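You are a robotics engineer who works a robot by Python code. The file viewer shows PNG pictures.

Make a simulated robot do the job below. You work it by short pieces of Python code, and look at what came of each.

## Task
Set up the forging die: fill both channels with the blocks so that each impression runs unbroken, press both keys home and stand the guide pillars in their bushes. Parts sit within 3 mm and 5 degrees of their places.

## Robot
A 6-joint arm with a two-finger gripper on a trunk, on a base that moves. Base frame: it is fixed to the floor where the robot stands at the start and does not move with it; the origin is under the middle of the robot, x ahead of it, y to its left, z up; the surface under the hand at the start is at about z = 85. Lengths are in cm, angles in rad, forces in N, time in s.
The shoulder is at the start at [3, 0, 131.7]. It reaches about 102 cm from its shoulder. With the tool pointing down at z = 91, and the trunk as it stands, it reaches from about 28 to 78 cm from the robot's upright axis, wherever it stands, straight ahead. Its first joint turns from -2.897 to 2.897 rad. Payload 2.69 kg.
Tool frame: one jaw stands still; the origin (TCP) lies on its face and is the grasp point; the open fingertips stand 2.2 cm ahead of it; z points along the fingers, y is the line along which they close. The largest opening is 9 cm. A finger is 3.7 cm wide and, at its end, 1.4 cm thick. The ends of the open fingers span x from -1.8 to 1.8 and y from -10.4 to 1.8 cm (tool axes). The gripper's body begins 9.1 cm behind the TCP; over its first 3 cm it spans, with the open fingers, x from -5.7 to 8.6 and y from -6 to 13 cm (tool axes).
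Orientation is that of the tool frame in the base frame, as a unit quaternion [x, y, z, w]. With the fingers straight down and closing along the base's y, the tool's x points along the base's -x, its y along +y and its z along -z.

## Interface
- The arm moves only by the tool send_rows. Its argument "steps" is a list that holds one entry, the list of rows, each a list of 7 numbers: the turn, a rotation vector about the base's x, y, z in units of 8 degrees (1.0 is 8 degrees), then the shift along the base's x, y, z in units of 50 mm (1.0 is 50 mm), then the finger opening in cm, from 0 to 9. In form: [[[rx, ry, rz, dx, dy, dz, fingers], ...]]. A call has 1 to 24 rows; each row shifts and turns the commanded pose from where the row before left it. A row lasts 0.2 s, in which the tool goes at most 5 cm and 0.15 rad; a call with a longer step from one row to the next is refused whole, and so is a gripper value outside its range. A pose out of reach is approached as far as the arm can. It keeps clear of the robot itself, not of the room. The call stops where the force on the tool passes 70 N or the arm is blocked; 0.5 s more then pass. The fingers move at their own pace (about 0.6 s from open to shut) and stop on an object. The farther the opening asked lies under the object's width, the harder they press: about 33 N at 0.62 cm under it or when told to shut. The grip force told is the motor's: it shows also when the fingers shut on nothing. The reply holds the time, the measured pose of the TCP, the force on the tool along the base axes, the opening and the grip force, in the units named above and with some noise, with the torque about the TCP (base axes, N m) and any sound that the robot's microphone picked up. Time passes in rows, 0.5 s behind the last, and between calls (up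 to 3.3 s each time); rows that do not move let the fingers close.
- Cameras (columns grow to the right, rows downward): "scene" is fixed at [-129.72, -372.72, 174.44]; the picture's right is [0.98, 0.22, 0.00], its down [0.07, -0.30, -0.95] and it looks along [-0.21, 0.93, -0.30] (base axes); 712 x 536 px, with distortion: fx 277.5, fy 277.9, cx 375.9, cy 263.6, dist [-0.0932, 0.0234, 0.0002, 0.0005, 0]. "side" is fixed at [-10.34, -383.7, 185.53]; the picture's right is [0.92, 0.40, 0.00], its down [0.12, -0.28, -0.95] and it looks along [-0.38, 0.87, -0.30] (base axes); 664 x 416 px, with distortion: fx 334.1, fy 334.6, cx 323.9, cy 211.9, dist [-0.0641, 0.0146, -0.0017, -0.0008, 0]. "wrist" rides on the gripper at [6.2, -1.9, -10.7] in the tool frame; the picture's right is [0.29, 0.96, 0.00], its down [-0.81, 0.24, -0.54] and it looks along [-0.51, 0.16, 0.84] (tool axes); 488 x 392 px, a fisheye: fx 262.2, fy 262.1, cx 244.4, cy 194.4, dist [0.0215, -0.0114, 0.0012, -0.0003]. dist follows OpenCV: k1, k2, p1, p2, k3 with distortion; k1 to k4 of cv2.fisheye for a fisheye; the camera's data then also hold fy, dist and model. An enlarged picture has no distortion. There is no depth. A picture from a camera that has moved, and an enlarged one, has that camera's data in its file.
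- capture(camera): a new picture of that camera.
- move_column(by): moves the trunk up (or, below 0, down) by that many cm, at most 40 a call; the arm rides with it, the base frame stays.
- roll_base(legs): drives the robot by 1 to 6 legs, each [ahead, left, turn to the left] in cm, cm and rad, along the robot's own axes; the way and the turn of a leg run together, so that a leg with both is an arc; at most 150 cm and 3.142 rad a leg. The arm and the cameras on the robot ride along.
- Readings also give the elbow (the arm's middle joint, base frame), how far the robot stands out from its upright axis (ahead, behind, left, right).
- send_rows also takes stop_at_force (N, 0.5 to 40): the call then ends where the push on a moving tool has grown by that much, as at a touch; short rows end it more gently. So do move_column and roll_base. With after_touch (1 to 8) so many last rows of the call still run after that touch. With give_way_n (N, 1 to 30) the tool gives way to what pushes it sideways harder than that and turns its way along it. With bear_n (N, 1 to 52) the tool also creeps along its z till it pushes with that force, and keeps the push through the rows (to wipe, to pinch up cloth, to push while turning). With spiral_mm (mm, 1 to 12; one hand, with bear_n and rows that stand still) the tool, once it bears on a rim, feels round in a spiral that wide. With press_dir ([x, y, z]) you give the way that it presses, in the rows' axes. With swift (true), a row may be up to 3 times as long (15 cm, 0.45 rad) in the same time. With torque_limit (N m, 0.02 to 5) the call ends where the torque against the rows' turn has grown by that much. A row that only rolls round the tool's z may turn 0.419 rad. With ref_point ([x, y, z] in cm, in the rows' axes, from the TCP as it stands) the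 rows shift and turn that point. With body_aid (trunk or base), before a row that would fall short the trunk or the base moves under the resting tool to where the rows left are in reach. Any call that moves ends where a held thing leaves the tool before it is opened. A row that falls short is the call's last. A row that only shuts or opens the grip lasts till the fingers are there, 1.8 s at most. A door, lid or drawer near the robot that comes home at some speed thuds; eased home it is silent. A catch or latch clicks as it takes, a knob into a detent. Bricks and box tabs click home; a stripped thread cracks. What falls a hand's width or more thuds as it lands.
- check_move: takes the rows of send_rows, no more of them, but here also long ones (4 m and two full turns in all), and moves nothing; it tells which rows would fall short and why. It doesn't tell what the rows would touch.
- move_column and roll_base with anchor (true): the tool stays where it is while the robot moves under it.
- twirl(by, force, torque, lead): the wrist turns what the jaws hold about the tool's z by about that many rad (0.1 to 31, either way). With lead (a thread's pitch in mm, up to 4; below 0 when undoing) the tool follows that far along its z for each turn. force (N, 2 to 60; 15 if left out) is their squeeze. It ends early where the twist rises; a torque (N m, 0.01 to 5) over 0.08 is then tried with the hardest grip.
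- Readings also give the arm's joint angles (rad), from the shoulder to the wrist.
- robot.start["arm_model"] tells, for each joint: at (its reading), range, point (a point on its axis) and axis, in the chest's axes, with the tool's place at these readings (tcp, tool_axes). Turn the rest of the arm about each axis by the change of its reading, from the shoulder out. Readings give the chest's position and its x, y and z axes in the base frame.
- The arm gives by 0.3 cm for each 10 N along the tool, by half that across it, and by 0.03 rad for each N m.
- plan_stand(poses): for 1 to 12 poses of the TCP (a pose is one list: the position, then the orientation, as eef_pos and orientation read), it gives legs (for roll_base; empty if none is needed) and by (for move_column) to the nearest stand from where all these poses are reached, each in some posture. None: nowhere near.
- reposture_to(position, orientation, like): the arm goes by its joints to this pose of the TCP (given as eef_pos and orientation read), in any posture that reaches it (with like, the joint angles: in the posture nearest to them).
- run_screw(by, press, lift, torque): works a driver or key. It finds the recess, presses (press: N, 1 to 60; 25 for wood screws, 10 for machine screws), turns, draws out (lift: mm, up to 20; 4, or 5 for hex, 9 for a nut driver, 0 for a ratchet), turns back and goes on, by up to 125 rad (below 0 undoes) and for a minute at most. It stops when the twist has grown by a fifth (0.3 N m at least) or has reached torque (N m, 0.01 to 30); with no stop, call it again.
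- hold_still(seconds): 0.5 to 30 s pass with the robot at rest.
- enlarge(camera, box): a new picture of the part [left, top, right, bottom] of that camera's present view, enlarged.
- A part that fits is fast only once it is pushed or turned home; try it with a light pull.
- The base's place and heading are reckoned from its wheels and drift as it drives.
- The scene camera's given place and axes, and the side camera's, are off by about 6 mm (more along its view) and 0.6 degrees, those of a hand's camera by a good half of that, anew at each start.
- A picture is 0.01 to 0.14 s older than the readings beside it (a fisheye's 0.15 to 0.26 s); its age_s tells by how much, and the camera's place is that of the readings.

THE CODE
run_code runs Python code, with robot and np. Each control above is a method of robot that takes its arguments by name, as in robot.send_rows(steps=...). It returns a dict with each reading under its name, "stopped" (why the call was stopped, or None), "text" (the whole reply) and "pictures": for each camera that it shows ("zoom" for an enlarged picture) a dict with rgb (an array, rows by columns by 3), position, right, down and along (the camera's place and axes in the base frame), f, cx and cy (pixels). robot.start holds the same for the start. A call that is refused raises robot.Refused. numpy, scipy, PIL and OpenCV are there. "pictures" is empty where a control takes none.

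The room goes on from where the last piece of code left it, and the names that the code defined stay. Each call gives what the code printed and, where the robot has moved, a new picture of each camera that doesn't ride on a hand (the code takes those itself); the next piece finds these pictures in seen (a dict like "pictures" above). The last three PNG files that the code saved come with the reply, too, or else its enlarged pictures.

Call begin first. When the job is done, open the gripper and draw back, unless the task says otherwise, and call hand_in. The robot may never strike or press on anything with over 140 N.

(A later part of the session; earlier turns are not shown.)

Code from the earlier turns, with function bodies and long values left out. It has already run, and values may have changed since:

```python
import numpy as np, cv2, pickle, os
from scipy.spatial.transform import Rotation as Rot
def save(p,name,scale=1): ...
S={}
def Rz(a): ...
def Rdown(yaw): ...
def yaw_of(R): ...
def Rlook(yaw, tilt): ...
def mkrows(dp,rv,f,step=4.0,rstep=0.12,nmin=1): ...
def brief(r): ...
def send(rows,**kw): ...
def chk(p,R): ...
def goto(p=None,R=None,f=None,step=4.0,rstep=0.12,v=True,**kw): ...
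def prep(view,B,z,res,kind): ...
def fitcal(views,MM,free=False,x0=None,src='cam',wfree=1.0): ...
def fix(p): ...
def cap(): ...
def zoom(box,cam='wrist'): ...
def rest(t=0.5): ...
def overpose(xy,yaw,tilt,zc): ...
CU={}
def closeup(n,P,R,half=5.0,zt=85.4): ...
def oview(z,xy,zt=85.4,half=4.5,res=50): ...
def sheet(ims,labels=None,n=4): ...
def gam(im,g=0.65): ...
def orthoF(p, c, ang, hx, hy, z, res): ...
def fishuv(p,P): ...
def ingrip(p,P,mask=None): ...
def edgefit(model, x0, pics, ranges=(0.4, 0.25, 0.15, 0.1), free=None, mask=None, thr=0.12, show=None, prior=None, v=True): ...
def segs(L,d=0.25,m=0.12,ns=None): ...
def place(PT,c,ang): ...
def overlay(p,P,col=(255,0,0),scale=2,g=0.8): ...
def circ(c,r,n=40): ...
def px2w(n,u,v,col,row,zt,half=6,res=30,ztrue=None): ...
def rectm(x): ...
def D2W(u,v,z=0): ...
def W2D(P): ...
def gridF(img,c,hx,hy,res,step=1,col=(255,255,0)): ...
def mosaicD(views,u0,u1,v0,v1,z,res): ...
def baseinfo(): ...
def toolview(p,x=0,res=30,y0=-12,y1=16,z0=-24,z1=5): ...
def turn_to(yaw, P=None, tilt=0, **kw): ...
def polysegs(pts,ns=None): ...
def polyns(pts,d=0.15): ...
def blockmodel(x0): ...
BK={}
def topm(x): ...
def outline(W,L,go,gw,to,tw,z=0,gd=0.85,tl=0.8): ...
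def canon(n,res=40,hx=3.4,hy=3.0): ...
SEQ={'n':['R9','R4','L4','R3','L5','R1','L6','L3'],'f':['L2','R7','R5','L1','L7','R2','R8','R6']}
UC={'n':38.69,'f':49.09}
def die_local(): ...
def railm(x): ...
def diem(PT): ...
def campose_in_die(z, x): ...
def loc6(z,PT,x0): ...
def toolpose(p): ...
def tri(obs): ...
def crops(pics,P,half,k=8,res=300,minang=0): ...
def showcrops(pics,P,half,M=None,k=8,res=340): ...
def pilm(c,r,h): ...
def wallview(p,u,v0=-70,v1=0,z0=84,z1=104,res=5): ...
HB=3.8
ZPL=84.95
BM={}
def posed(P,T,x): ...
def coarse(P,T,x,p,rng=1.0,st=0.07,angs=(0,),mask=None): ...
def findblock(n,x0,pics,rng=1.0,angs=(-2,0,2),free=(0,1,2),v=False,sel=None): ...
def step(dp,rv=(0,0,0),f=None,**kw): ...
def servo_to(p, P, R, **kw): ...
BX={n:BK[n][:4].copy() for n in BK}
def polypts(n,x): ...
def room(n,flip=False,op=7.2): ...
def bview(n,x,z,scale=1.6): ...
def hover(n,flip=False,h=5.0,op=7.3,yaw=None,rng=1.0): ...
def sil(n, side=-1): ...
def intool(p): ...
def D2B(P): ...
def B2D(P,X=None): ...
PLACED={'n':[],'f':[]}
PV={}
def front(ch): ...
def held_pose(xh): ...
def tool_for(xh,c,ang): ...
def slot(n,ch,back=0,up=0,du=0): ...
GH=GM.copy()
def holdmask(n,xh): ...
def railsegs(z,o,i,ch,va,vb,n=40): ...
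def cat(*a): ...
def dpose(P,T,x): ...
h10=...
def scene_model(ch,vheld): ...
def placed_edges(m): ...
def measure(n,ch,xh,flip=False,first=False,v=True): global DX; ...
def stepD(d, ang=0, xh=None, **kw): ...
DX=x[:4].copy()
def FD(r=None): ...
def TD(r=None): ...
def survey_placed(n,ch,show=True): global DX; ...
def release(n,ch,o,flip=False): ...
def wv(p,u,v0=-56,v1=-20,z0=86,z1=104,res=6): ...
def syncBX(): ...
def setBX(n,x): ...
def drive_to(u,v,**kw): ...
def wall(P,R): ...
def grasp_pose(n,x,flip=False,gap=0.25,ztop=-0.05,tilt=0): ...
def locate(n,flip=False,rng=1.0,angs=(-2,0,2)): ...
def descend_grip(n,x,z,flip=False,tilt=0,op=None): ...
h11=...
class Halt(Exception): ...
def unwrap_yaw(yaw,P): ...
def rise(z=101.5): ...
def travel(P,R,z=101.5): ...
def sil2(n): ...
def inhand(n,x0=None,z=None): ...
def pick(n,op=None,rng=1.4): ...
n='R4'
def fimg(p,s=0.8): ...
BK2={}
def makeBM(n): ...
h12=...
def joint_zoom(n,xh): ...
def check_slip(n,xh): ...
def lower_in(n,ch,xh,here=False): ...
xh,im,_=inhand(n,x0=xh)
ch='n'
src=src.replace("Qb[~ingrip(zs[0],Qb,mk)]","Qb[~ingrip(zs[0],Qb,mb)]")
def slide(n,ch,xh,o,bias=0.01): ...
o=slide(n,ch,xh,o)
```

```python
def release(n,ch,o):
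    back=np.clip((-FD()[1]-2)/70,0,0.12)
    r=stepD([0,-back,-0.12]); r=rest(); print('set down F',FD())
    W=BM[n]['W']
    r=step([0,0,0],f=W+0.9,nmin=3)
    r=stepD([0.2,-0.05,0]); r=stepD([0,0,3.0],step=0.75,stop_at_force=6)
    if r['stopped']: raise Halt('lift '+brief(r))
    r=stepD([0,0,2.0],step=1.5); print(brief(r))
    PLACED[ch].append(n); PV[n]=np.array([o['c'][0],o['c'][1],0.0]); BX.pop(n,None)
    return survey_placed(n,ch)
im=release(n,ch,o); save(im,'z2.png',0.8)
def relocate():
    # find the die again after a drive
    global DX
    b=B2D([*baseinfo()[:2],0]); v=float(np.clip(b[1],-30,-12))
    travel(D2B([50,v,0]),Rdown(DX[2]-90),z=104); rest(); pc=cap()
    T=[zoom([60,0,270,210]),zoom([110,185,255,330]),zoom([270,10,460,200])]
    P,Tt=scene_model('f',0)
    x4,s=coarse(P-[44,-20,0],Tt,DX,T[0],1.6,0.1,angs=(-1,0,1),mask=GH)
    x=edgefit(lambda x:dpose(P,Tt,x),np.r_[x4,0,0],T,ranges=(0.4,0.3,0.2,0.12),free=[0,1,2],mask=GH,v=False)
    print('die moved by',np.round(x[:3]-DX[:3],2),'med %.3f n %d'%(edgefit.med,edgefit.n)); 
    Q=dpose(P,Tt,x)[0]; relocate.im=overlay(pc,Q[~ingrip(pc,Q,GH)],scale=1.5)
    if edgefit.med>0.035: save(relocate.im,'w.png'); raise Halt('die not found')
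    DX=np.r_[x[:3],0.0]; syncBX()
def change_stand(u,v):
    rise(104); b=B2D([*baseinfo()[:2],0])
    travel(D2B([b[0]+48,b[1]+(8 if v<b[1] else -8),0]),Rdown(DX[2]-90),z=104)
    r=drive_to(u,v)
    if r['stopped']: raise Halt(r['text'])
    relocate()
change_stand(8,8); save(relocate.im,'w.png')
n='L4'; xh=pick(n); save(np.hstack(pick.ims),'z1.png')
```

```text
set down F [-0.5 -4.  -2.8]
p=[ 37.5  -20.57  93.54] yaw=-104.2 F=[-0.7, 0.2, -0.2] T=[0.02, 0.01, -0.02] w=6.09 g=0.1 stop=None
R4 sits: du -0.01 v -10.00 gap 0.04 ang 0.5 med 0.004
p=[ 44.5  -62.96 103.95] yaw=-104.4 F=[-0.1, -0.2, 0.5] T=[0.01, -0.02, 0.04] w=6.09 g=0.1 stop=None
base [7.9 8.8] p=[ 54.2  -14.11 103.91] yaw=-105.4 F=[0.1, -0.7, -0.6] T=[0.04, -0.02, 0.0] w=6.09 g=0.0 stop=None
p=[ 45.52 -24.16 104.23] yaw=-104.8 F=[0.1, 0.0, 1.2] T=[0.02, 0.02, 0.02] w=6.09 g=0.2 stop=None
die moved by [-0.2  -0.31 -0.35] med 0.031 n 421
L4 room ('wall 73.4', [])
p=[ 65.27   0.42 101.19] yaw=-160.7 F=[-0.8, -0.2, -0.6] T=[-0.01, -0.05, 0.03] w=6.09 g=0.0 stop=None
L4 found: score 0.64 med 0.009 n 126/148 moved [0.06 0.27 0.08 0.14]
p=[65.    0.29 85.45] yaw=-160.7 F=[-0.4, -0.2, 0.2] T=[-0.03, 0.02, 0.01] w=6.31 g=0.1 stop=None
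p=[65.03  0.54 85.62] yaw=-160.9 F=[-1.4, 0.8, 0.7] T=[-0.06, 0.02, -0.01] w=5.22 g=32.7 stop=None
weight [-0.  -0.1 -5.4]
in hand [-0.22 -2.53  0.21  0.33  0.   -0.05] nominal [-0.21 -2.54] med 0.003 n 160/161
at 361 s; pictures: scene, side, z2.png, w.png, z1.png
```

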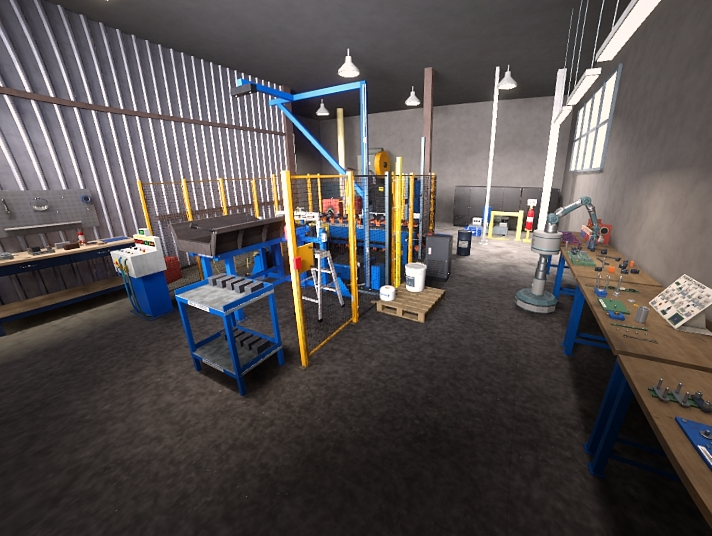

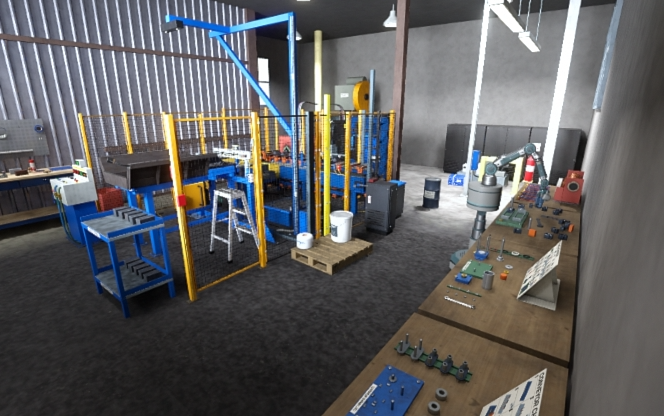

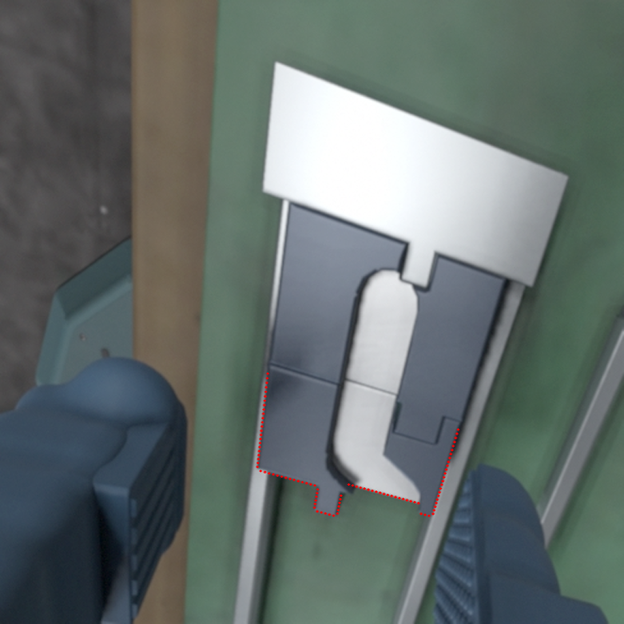

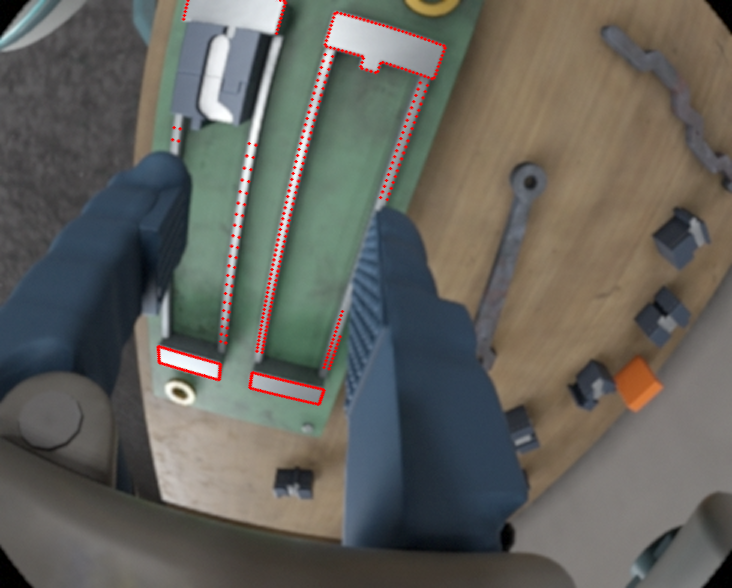

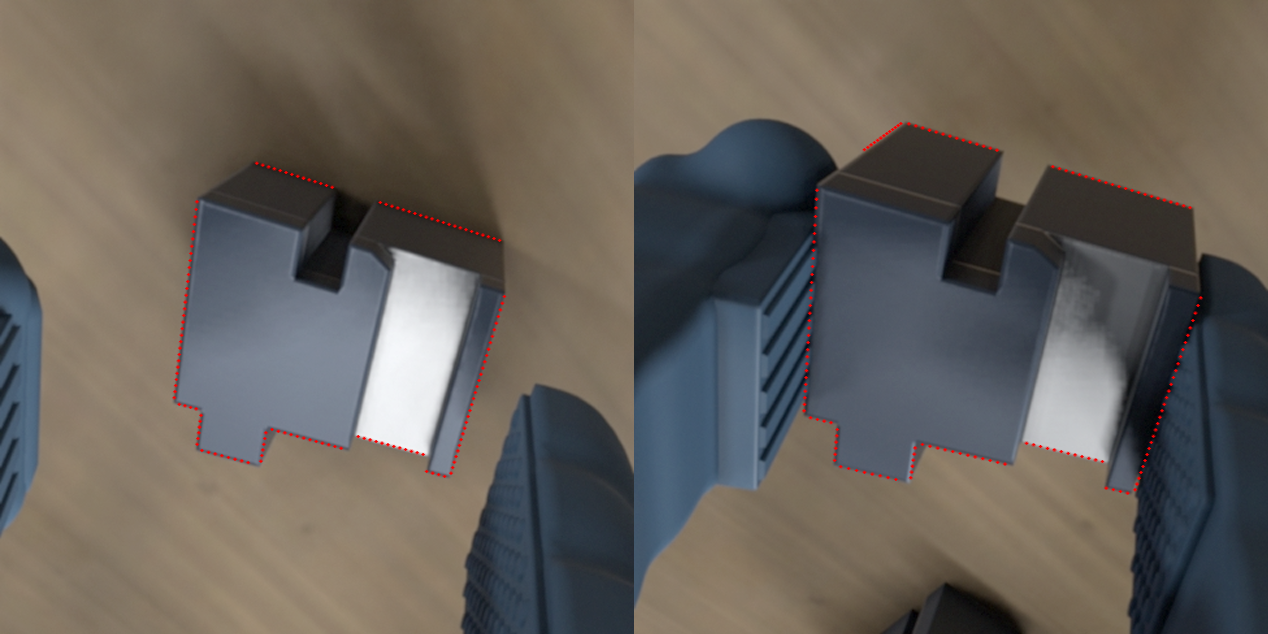

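```python
def grasp_pose(n,x,flip=False,gap=0.25,ztop=0.12,tilt=0):
    b=BM[n]; R0=Rdown(x[2]+(180 if flip else 0)); off=(2.12-b['L']/2)*(-1 if flip else 1)
    if tilt: off=0; ztop=-0.45
    return np.array([x[0],x[1],x[3]])-R0@np.array([off,-(b['W']/2+gap),ztop]),R0@Rot.from_euler('y',tilt,degrees=True).as_matrix()
ch='n'; o=lower_in(n,ch,xh); o=slide(n,ch,xh,o); save(sheet(slide.ims+[cv2.resize(o['im'],(488,488))],n=3),'z1.png')
```

```text
p=[ 36.06 -25.13 101.59] yaw=-105.0 F=[-0.1, -0.6, -5.8] T=[-0.03, -0.12, -0.01] w=5.22 g=32.9 stop=None
joints [0.925 0.667 0.    2.3   0.019 0.176 0.874]
held du 0.03 gap 1.35 up 4.67 ang 0.13 tilt [ 0.12 -0.22] | die [ 37.47 -30.69 -15.     0.05] med 0.018 prev du -0.03 v -9.90 (was -10.00) ang 0.7 med 0.004
in hand [-0.19 -2.53 -0.02  0.31  0.    0.39] nominal [-0.21 -2.54] med 0.009 n 163/161
held du 0.02 gap 1.24 up 1.73 ang -0.11 tilt [0.05 0.02] | die [ 37.51 -30.65 -15.    -0.13] med 0.013 prev du -0.05 v -9.85 (was -10.00) ang 0.5 med 0.004
held du 0.08 gap 1.17 up 0.14 ang -0.34 tilt [0.05 0.17] | die [ 37.52 -30.7  -14.81   0.  ] med 0.013 prev du 0.03 v -9.88 (was -10.00) ang 0.2 med 0.004
touch F [-0.7  0.7 -5.2] True
held du 0.00 gap 0.93 up 0.27 ang -0.16 tilt [0.01 0.08] | die [ 37.5  -30.67 -15.07   0.01] med 0.017 prev du -0.02 v -9.84 (was -10.00) ang 0.4 med 0.003
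held du 0.07 gap -0.13 up 0.27 ang 0.12 tilt [0.01 0.04] | die [ 37.6  -30.72 -15.03  -0.09] med 0.013 prev du -0.01 v -9.90 (was -10.00) ang -0.1 med 0.005
  try 0 F [-1.1 -3.  -6. ] stopped False
at 380 s; pictures: scene, side, z1.png
```

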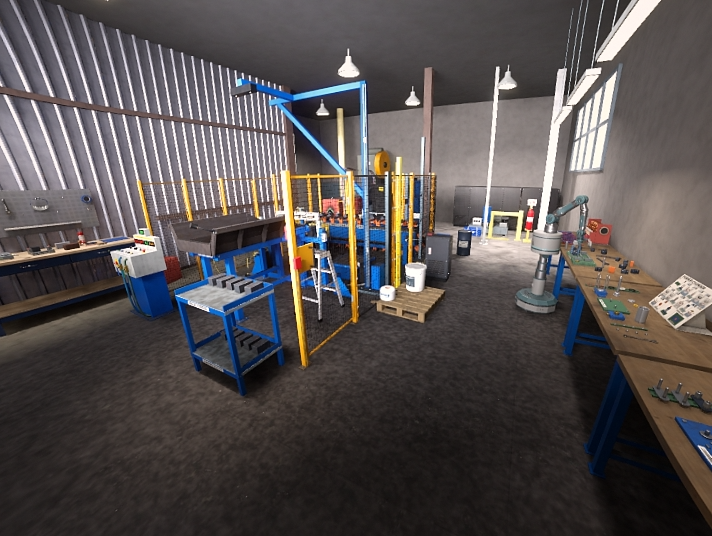

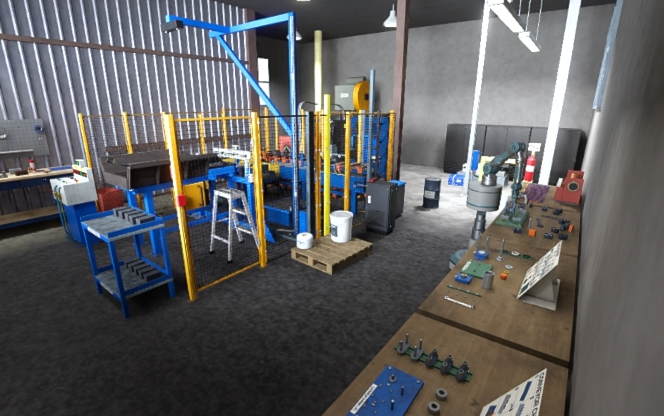

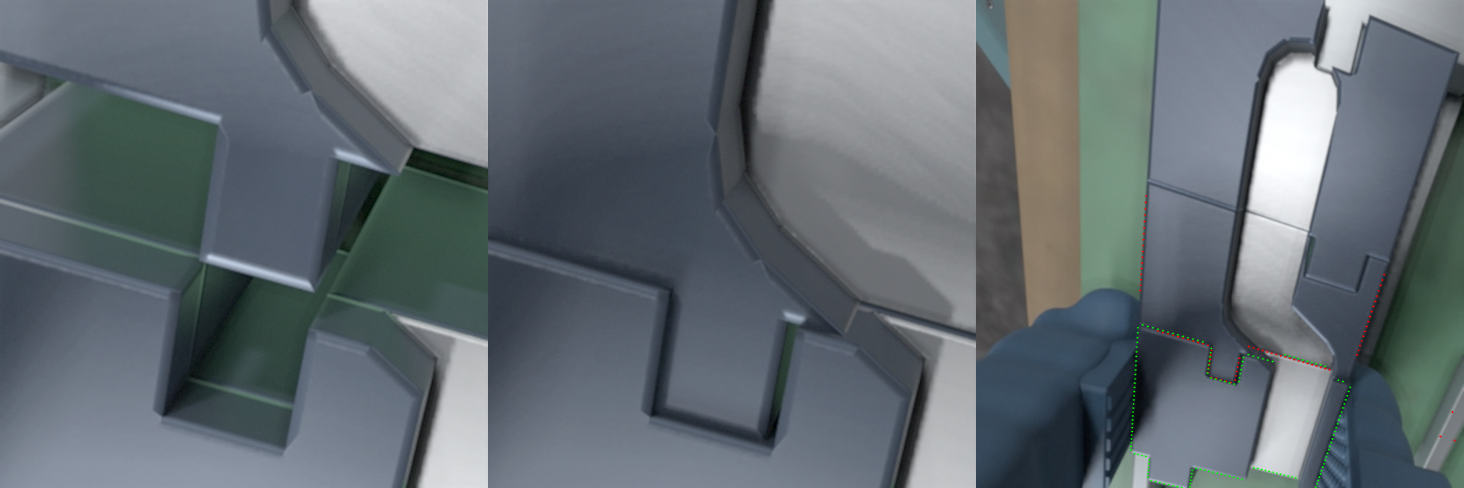

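```python
def release(n,ch,o):
    back=np.clip((-FD()[1]-2)/70,0,0.12)
    if back>0.02: stepD([0,-back,0])
    r=stepD([0,0,-0.4],step=0.08,stop_at_force=3); r=rest(); print('set down F',FD())
    W=BM[n]['W']
    r=step([0,0,0],f=W+0.9,nmin=3)
    r=stepD([0.2,-0.05,0.05]); r=stepD([0,0,3.0],step=0.75,stop_at_force=6)
    if r['stopped']: raise Halt('lift '+brief(r))
    r=stepD([0,0,2.0],step=1.5); print(brief(r))
    PLACED[ch].append(n); PV[n]=np.array([o['c'][0],o['c'][1],0.0]); BX.pop(n,None)
    return survey_placed(n,ch)
im=release(n,ch,o); save(im,'z2.png',0.8)
n='L2'; xh=pick(n,op=6.6); save(np.hstack(pick.ims),'z1.png')
```

```text
set down F [-0.5 -3.5 -5.8]
p=[ 36.83 -23.54  93.61] yaw=-105.7 F=[-0.7, -0.6, 0.4] T=[-0.03, 0.02, -0.01] w=6.07 g=0.1 stop=None
L4 sits: du -0.02 v -13.30 gap -0.02 ang 0.2 med 0.009
L2 room ('wall 61.7', [('P1', 'mov', np.float64(2.4))])
p=[ 53.51  12.87 101.49] yaw=-99.3 F=[0.0, 0.0, 0.0] T=[0.01, -0.02, 0.04] w=6.07 g=0.1 stop=None
L2 found: score 0.67 med 0.010 n 122/145 moved [-0.09  0.19  0.14  0.13]
p=[53.3  13.14 85.88] yaw=-99.3 F=[-0.3, 0.4, 0.4] T=[-0.04, 0.02, -0.01] w=6.59 g=0.2 stop=None
p=[53.28 13.11 85.9 ] yaw=-99.3 F=[0.1, -1.0, 1.1] T=[-0.01, -0.09, -0.02] w=5.79 g=33.0 stop=None
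weight [-0.1 -0.3 -5.4]
in hand [-0.42 -2.84  0.1  -0.18  0.    1.2 ] nominal [-0.41 -2.84] med 0.005 n 160/158
at 400 s; pictures: scene, side, z2.png, z1.png
```

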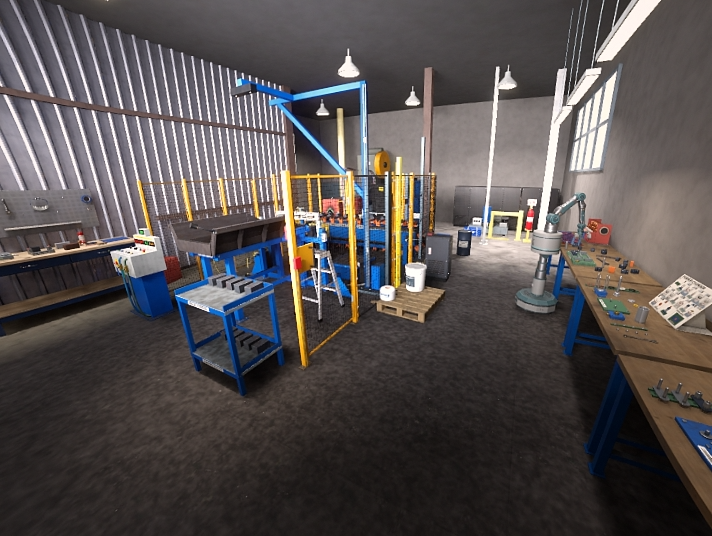

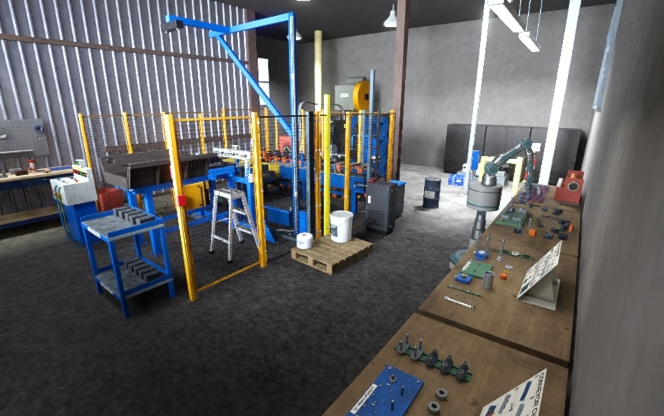

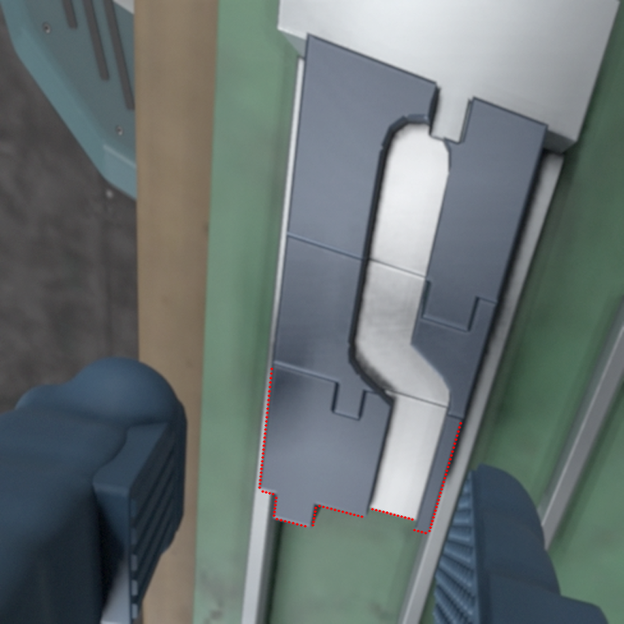

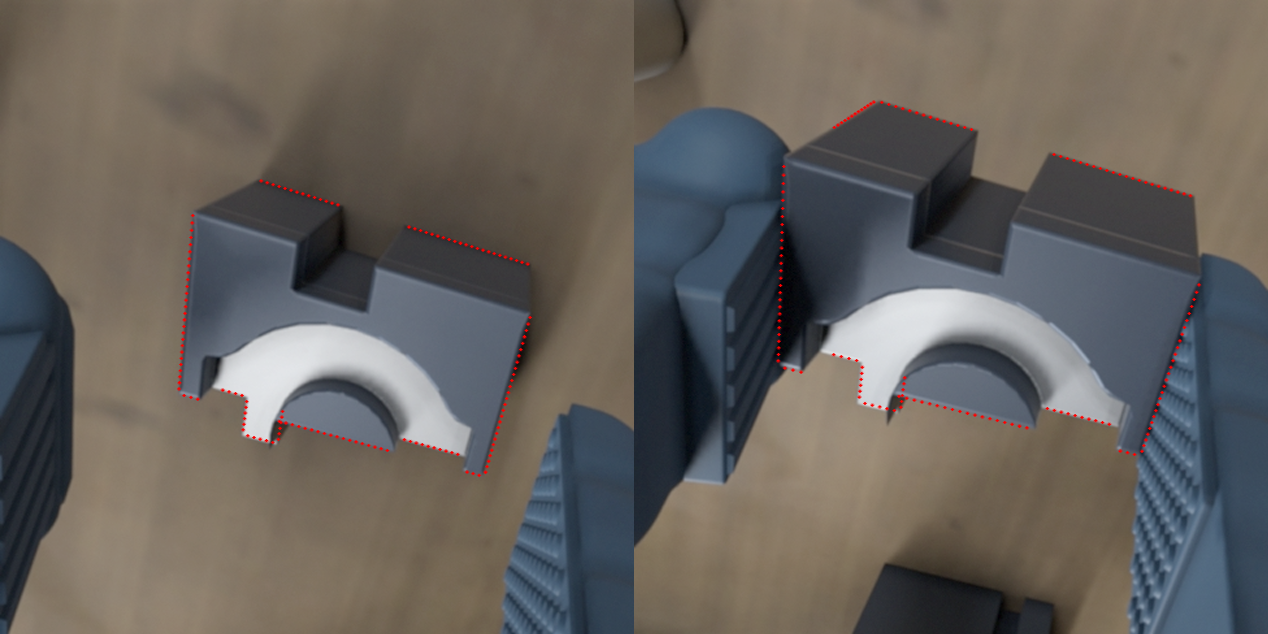

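```python
def place_block(n,ch,xh,here=False):
    o=lower_in(n,ch,xh,here); o=slide(n,ch,xh,o)
    ims=slide.ims[-2:]+[cv2.resize(o['im'],(488,488))]
    im=release(n,ch,o); ims.append(cv2.resize(im,(488,488)))
    return sheet(ims,[n]*4,n=4)
save(place_block('L2','f',xh),'z1.png')
```

```text
p=[ 48.27 -21.21 101.49] yaw=-104.9 F=[-0.4, 0.0, -5.6] T=[-0.04, -0.16, -0.04] w=5.79 g=32.6 stop=None
joints [ 0.651  0.709  0.     2.133 -0.012  0.291  1.183]
held du 0.18 gap 1.24 up 4.51 ang -0.36 tilt [-0.21  0.38] | die [ 37.56 -30.66 -14.93  -0.04] med 0.011
in hand [-0.34 -2.87 -0.01 -0.28  0.    2.17] nominal [-0.41 -2.84] med 0.008 n 157/158
held du -0.02 gap 1.23 up 4.60 ang 0.17 tilt [0.   0.48] | die [ 37.54 -30.7  -14.93  -0.14] med 0.017
held du 0.00 gap 1.33 up 1.60 ang 0.12 tilt [-0.    0.64] | die [ 37.63 -30.69 -14.94   0.06] med 0.011
held du 0.01 gap 1.31 up -0.01 ang 0.12 tilt [-0.    0.55] | die [ 37.61 -30.67 -14.93   0.12] med 0.010
touch F [-0.2  0.2 -5.1] True
held du 0.06 gap 0.93 up 0.04 ang -0.32 tilt [0.12 0.19] | die [ 37.5  -30.5  -14.91   0.12] med 0.008
held du 0.01 gap 1.04 up 0.06 ang -0.39 tilt [0.01 0.11] | die [ 37.55 -30.61 -14.85   0.07] med 0.008
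held du -0.04 gap -0.01 up 0.02 ang -0.02 tilt [-0.22  0.37] | die [ 37.61 -30.76 -14.89   0.09] med 0.006
  try 0 F [ 0.1 -1.8 -5.8] stopped True
set down F [ 0.6 -0.2 -5.1]
p=[ 48.7  -20.05  94.03] yaw=-105.1 F=[0.4, 0.3, 0.7] T=[0.03, -0.01, 0.0] w=6.69 g=0.1 stop=None
L2 sits: du -0.07 v -6.56 gap 0.03 ang -0.1 med 0.006
at 429 s; pictures: scene, side, z1.png
```

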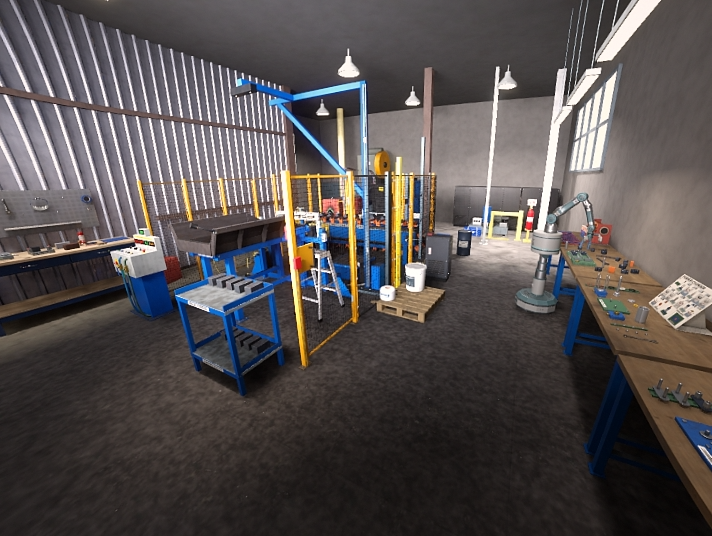

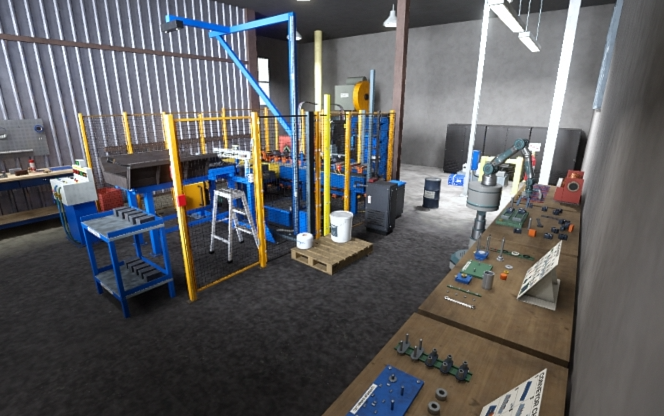

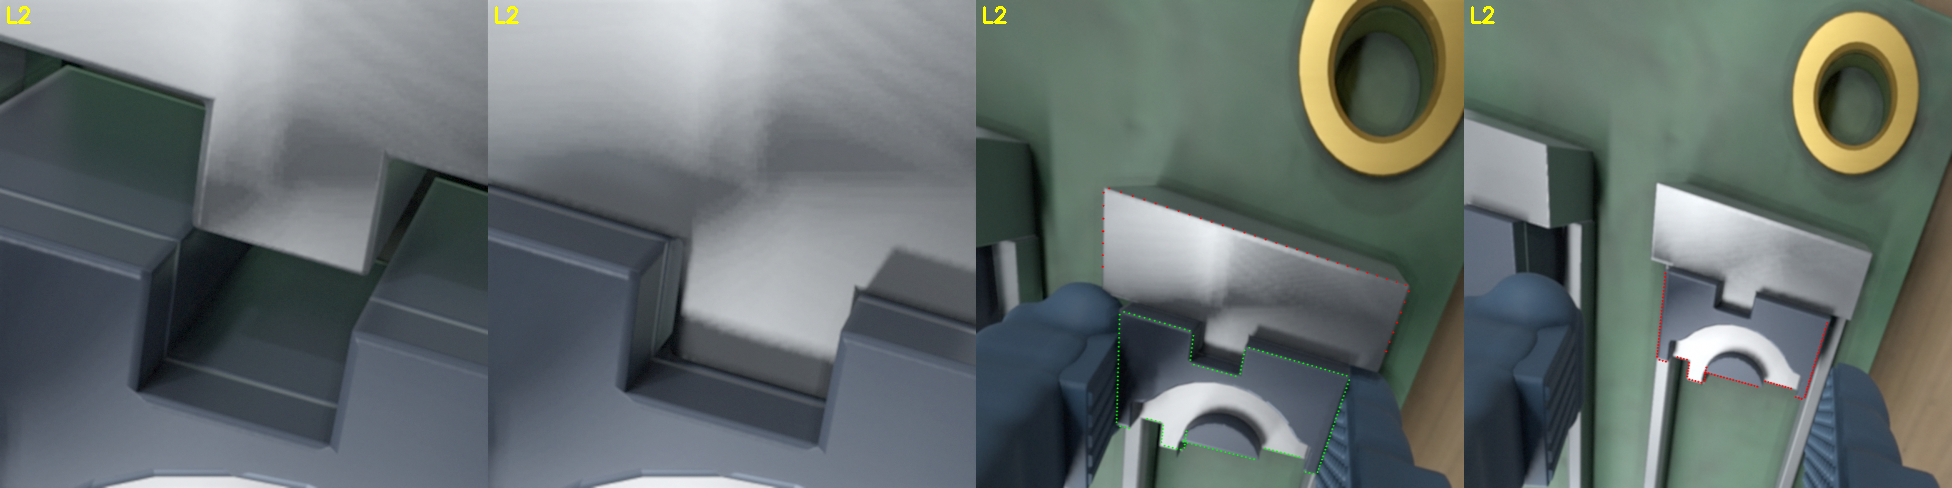

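```python
change_stand(10.3,-45.5)
n='R3'; xh=pick(n,op=6.2); save(np.hstack(pick.ims),'z1.png')
```

```text
p=[ 58.23   2.13 103.92] yaw=-105.1 F=[0.4, 0.6, -0.4] T=[0.01, 0.03, -0.02] w=6.69 g=0.0 stop=None
base [ 10.3 -45.5] p=[ 46.35 -51.68 103.96] yaw=-105.8 F=[-0.4, 0.1, 0.0] T=[0.0, 0.03, 0.0] w=6.69 g=0.0 stop=None
p=[ 41.1  -42.03 104.04] yaw=-104.9 F=[-0.5, 0.7, 0.4] T=[0.04, 0.0, -0.03] w=6.69 g=0.2 stop=None
die moved by [-0.41 -0.33 -0.59] med 0.023 n 228
R3 room ('wall 93.8', [('K1', 'fix', np.float64(2.3))])
p=[ 76.49 -49.35 101.53] yaw=-23.2 F=[0.1, 0.6, -0.9] T=[0.01, -0.03, 0.0] w=6.69 g=0.0 stop=None
R3 found: score 0.71 med 0.004 n 98/130 moved [ 0.04  0.15 -0.01  0.09]
p=[ 76.91 -49.14  85.92] yaw=-23.3 F=[0.5, 0.5, -0.8] T=[0.01, 0.03, 0.01] w=6.20 g=0.0 stop=None
p=[ 76.89 -49.14  85.87] yaw=-23.3 F=[-0.1, -1.1, 1.2] T=[-0.02, 0.02, 0.01] w=5.15 g=33.1 stop=None
weight [ 0.3 -0.1 -4.1]
in hand [-0.68 -2.54  0.28 -0.04  0.   -0.1 ] nominal [-0.61 -2.54] med 0.004 n 147/143
at 451 s; pictures: scene, side, z1.png
```

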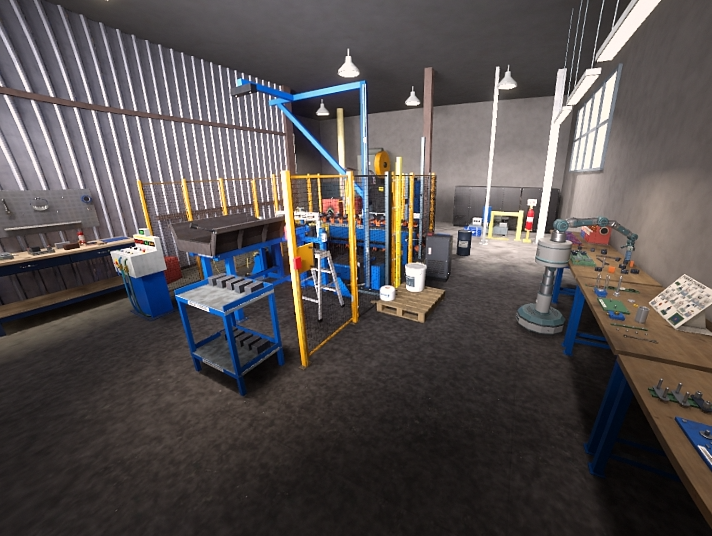

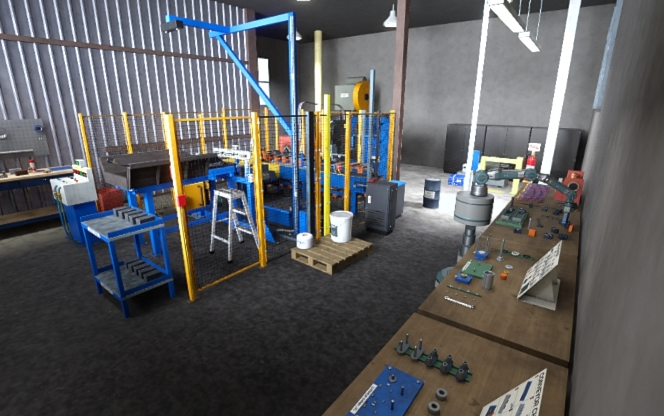

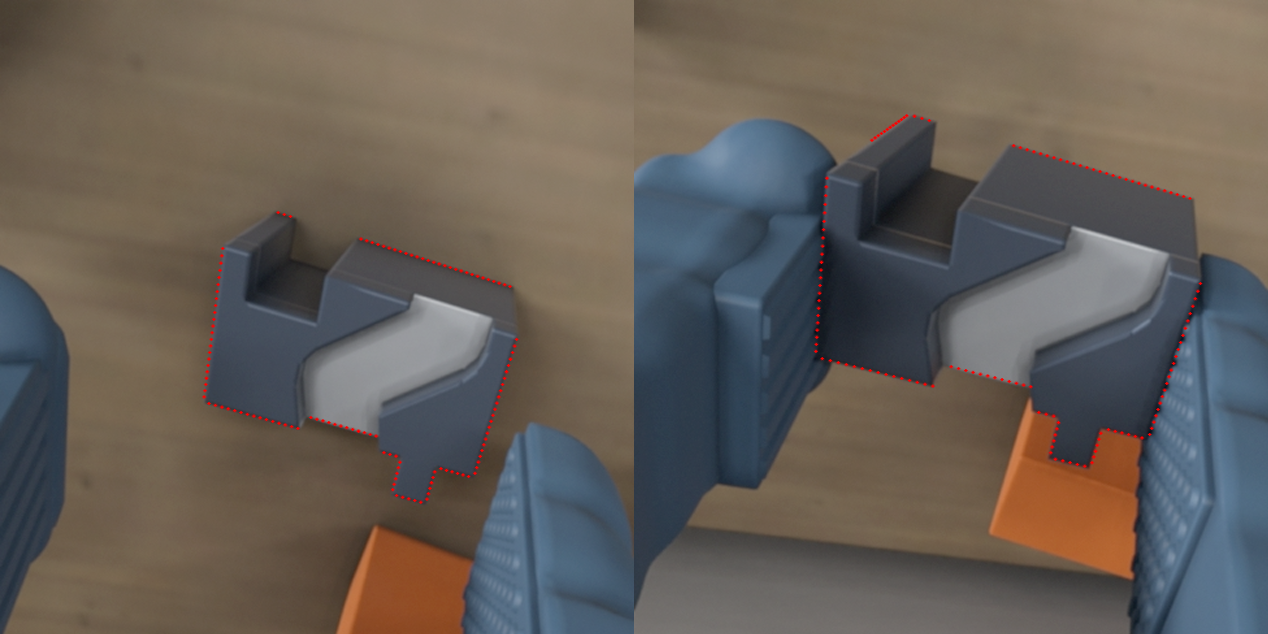

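```python
def cur_yaw():
    b=baseinfo(); az=np.degrees(np.arctan2(S['p'][1]-b[1],S['p'][0]-b[0]))
    cur=az-np.degrees(S['q'][6]+S['q'][4]*np.cos(S['q'][5])); y0=yaw_of(S['R']); return y0+360*round((cur-y0)/360)
def turn_to(yaw,P=None,tilt=0,**kw):
    y0=cur_yaw(); n=max(1,int(np.ceil(abs(yaw-y0)/120))); P0=S['p'].copy(); P=P0 if P is None else np.array(P,float)
    w=max(wall(P0+(P-P0)*s,Rlook(y0+(yaw-y0)*s,tilt)) for s in np.linspace(0.03,1,30))
    if w>98.5: raise Halt('path near wall %.1f'%w)
    for i in range(1,n+1):
        s=i/n; r=goto(P0+(P-P0)*s,Rlook(y0+(yaw-y0)*s,tilt),v=(i>=n),**kw)
        if r['stopped']: print('STOPPED',r['text']); break
    return r
save(place_block('R3','n',xh),'z1.png')
```

```text
p=[ 35.07 -28.99 101.49] yaw=-106.0 F=[-0.3, -1.1, -3.9] T=[-0.06, -0.09, 0.0] w=5.15 g=32.8 stop=None
joints [-0.511  0.653  0.     2.328  0.033  0.152  2.292]
held du 0.03 gap 3.29 up 4.60 ang 0.33 tilt [-0.04 -0.4 ] | die [ 37.84 -29.24 -15.58   0.02] med 0.014 prev du -0.02 v -13.37 (was -13.30) ang -0.1 med 0.002
Traceback (most recent call last):
  File "code65", line 13, in <module>
    save(place_block('R3','n',xh),'z1.png')
         ~~~~~~~~~~~^^^^^^^^^^^^^
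  File "code63", line 3, in place_block
    o=lower_in(n,ch,xh,here); o=slide(n,ch,xh,o)
Halt: off
at 458 s; pictures: scene, side, z1.png
```

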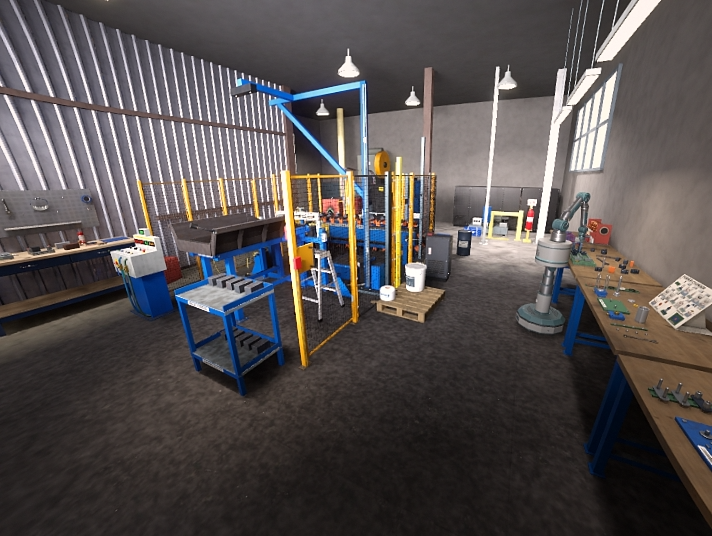

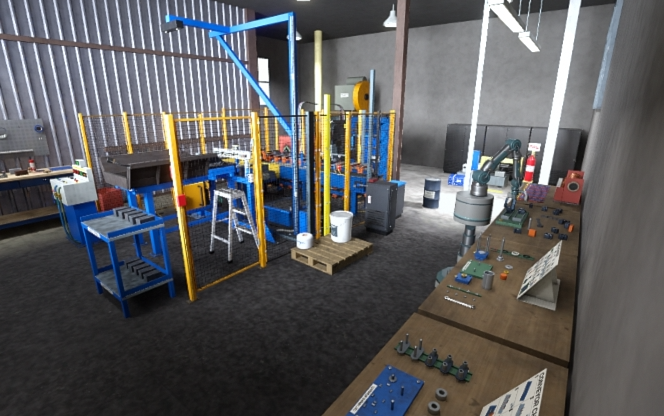

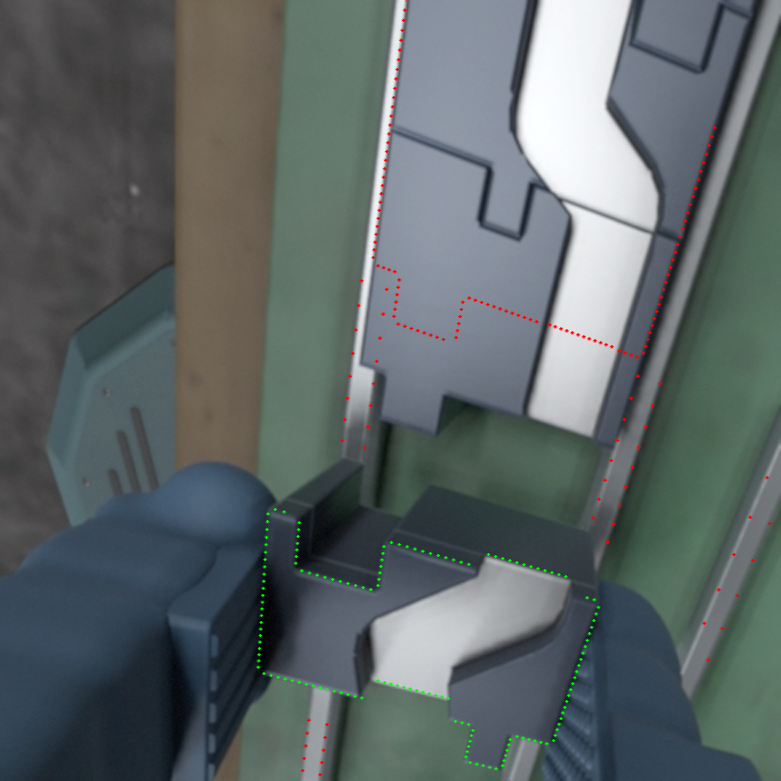

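```python
_scene0=scene_model
def scene_model(ch,vheld):
    parts=[_scene0(ch,vheld)]
    for c in 'nf':
        if PLACED[c]:
            m=PLACED[c][-1]; P,T=placed_edges(m); k=P[:,0]>BM[m]['L']/2-0.05
            if c!=ch: k&=(np.arange(len(P))%2==0)
            parts.append(posed(P[k],T[k],[PV[m][0],PV[m][1],-90+PV[m][2],ZPL+HB]))
    return cat(*parts)
src=src.replace("coarse(P0,T,DX,zs[0],1.2,0.08,angs=(0,),mask=mk)","coarse(P0,T,DX,zs[0],0.5,0.07,angs=(0,),mask=mk)").replace("ranges=(0.4,0.3),free=[0,1,2]","ranges=(0.3,),free=[0,1,2]")
exec(src)
DX=np.array([37.2,-31.09,-15.5,0.0])
o=measure('R3','n',xh,first=True); save(o['im'],'z1.png')
```

```text
held du 0.04 gap 1.55 up 4.57 ang 0.21 tilt [-0.03 -0.4 ] | die [ 37.36 -30.94 -15.46   0.05] med 0.012 prev du -0.01 v -13.32 (was -13.30) ang -0.1 med 0.007
at 459 s; pictures: scene, side, z1.png
```

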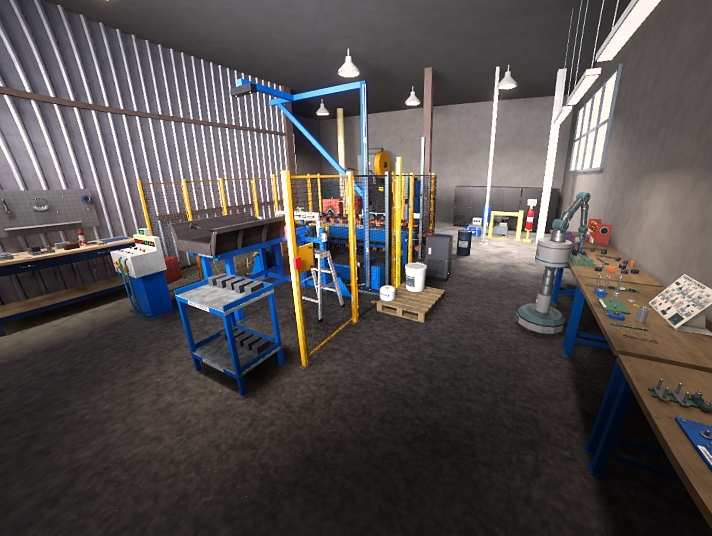

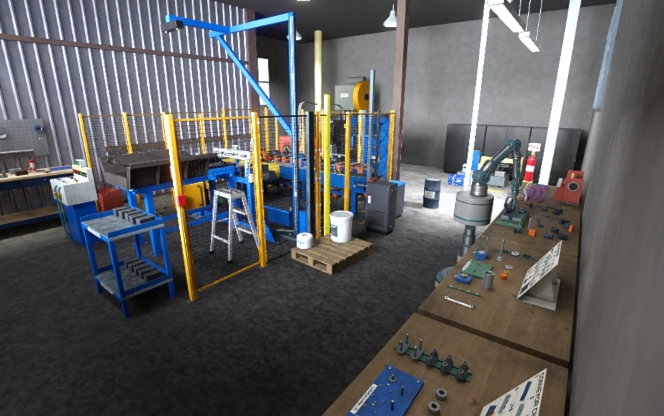

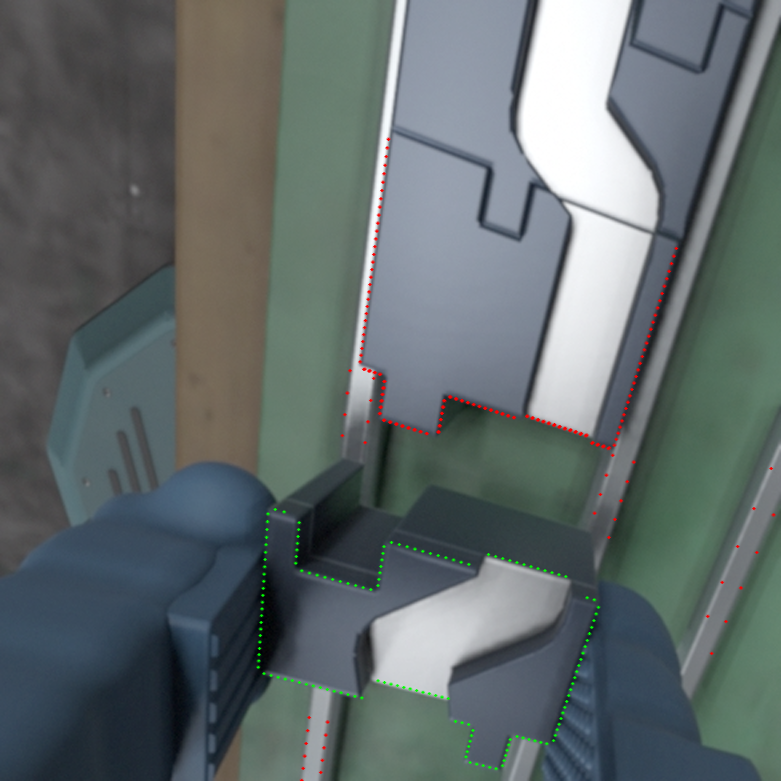

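```python
save(place_block('R3','n',xh,here=True),'z2.png')
n='R7'; xh=pick(n,op=6.7); save(np.hstack(pick.ims),'z1.png')
```

```text
joints [-0.525  0.651  0.     2.316 -0.014  0.175  2.358]
held du 0.03 gap 1.11 up 4.67 ang -0.16 tilt [0.05 0.21] | die [ 37.33 -31.03 -15.4   -0.04] med 0.013 prev du -0.00 v -13.32 (was -13.30) ang -0.2 med 0.005
in hand [-0.61 -2.55  0.24 -0.1   0.    0.85] nominal [-0.61 -2.54] med 0.005 n 153/143
held du -0.01 gap 1.17 up 1.72 ang -0.20 tilt [-0.05  0.13] | die [ 37.42 -30.94 -15.36   0.02] med 0.014 prev du 0.01 v -13.34 (was -13.30) ang -0.4 med 0.003
held du 0.07 gap 1.25 up 0.07 ang -0.28 tilt [0.08 0.09] | die [ 37.37 -30.92 -15.24  -0.06] med 0.012 prev du 0.05 v -13.33 (was -13.30) ang -0.4 med 0.004
touch F [-0.   0.9 -3.1] True
held du -0.01 gap 0.88 up 0.18 ang -0.16 tilt [-0.02  0.06] | die [ 37.27 -30.99 -15.36   0.07] med 0.011 prev du 0.05 v -13.35 (was -13.30) ang -0.4 med 0.005
held du -0.01 gap 0.91 up 0.19 ang -0.01 tilt [0.04 0.12] | die [ 37.29 -31.   -15.61  -0.03] med 0.016 prev du -0.02 v -13.21 (was -13.30) ang -0.1 med 0.003
held du -0.02 gap -0.13 up 0.17 ang 0.11 tilt [0.08 0.21] | die [ 37.42 -31.03 -15.58  -0.13] med 0.014 prev du -0.03 v -13.24 (was -13.30) ang -0.2 med 0.005
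  try 0 F [ 1.  -5.6 -4.7] stopped False
set down F [ 1.3 -4.5 -4.8]
p=[ 35.48 -27.42  93.95] yaw=-105.7 F=[0.1, 0.1, 0.2] T=[-0.02, 0.03, 0.0] w=6.09 g=0.2 stop=None
R3 sits: du -0.03 v -16.58 gap 0.01 ang 0.1 med 0.006
R7 room ('wall 84.0', [('R6', 'mov', np.float64(2.1))])
p=[ 56.21 -75.96 101.28] yaw=63.2 F=[0.1, 0.1, 0.8] T=[0.0, -0.03, 0.05] w=6.09 g=0.0 stop=None
R7 found: score 0.66 med 0.008 n 132/161 moved [-0.07 -0.05  0.16  0.06]
p=[ 56.05 -75.94  85.71] yaw=63.8 F=[-1.1, -0.2, 0.3] T=[0.01, 0.03, 0.02] w=6.70 g=0.1 stop=None
p=[ 56.06 -75.94  85.74] yaw=63.8 F=[0.1, 1.8, 1.1] T=[-0.1, -0.07, 0.05] w=5.83 g=32.6 stop=None
weight [-0.1 -0.4 -6.2]
in hand [-0.3  -2.79  0.06  0.1   0.   -0.86] nominal [-0.16 -2.84] med 0.007 n 160/174
at 501 s; pictures: scene, side, z2.png, z1.png
```

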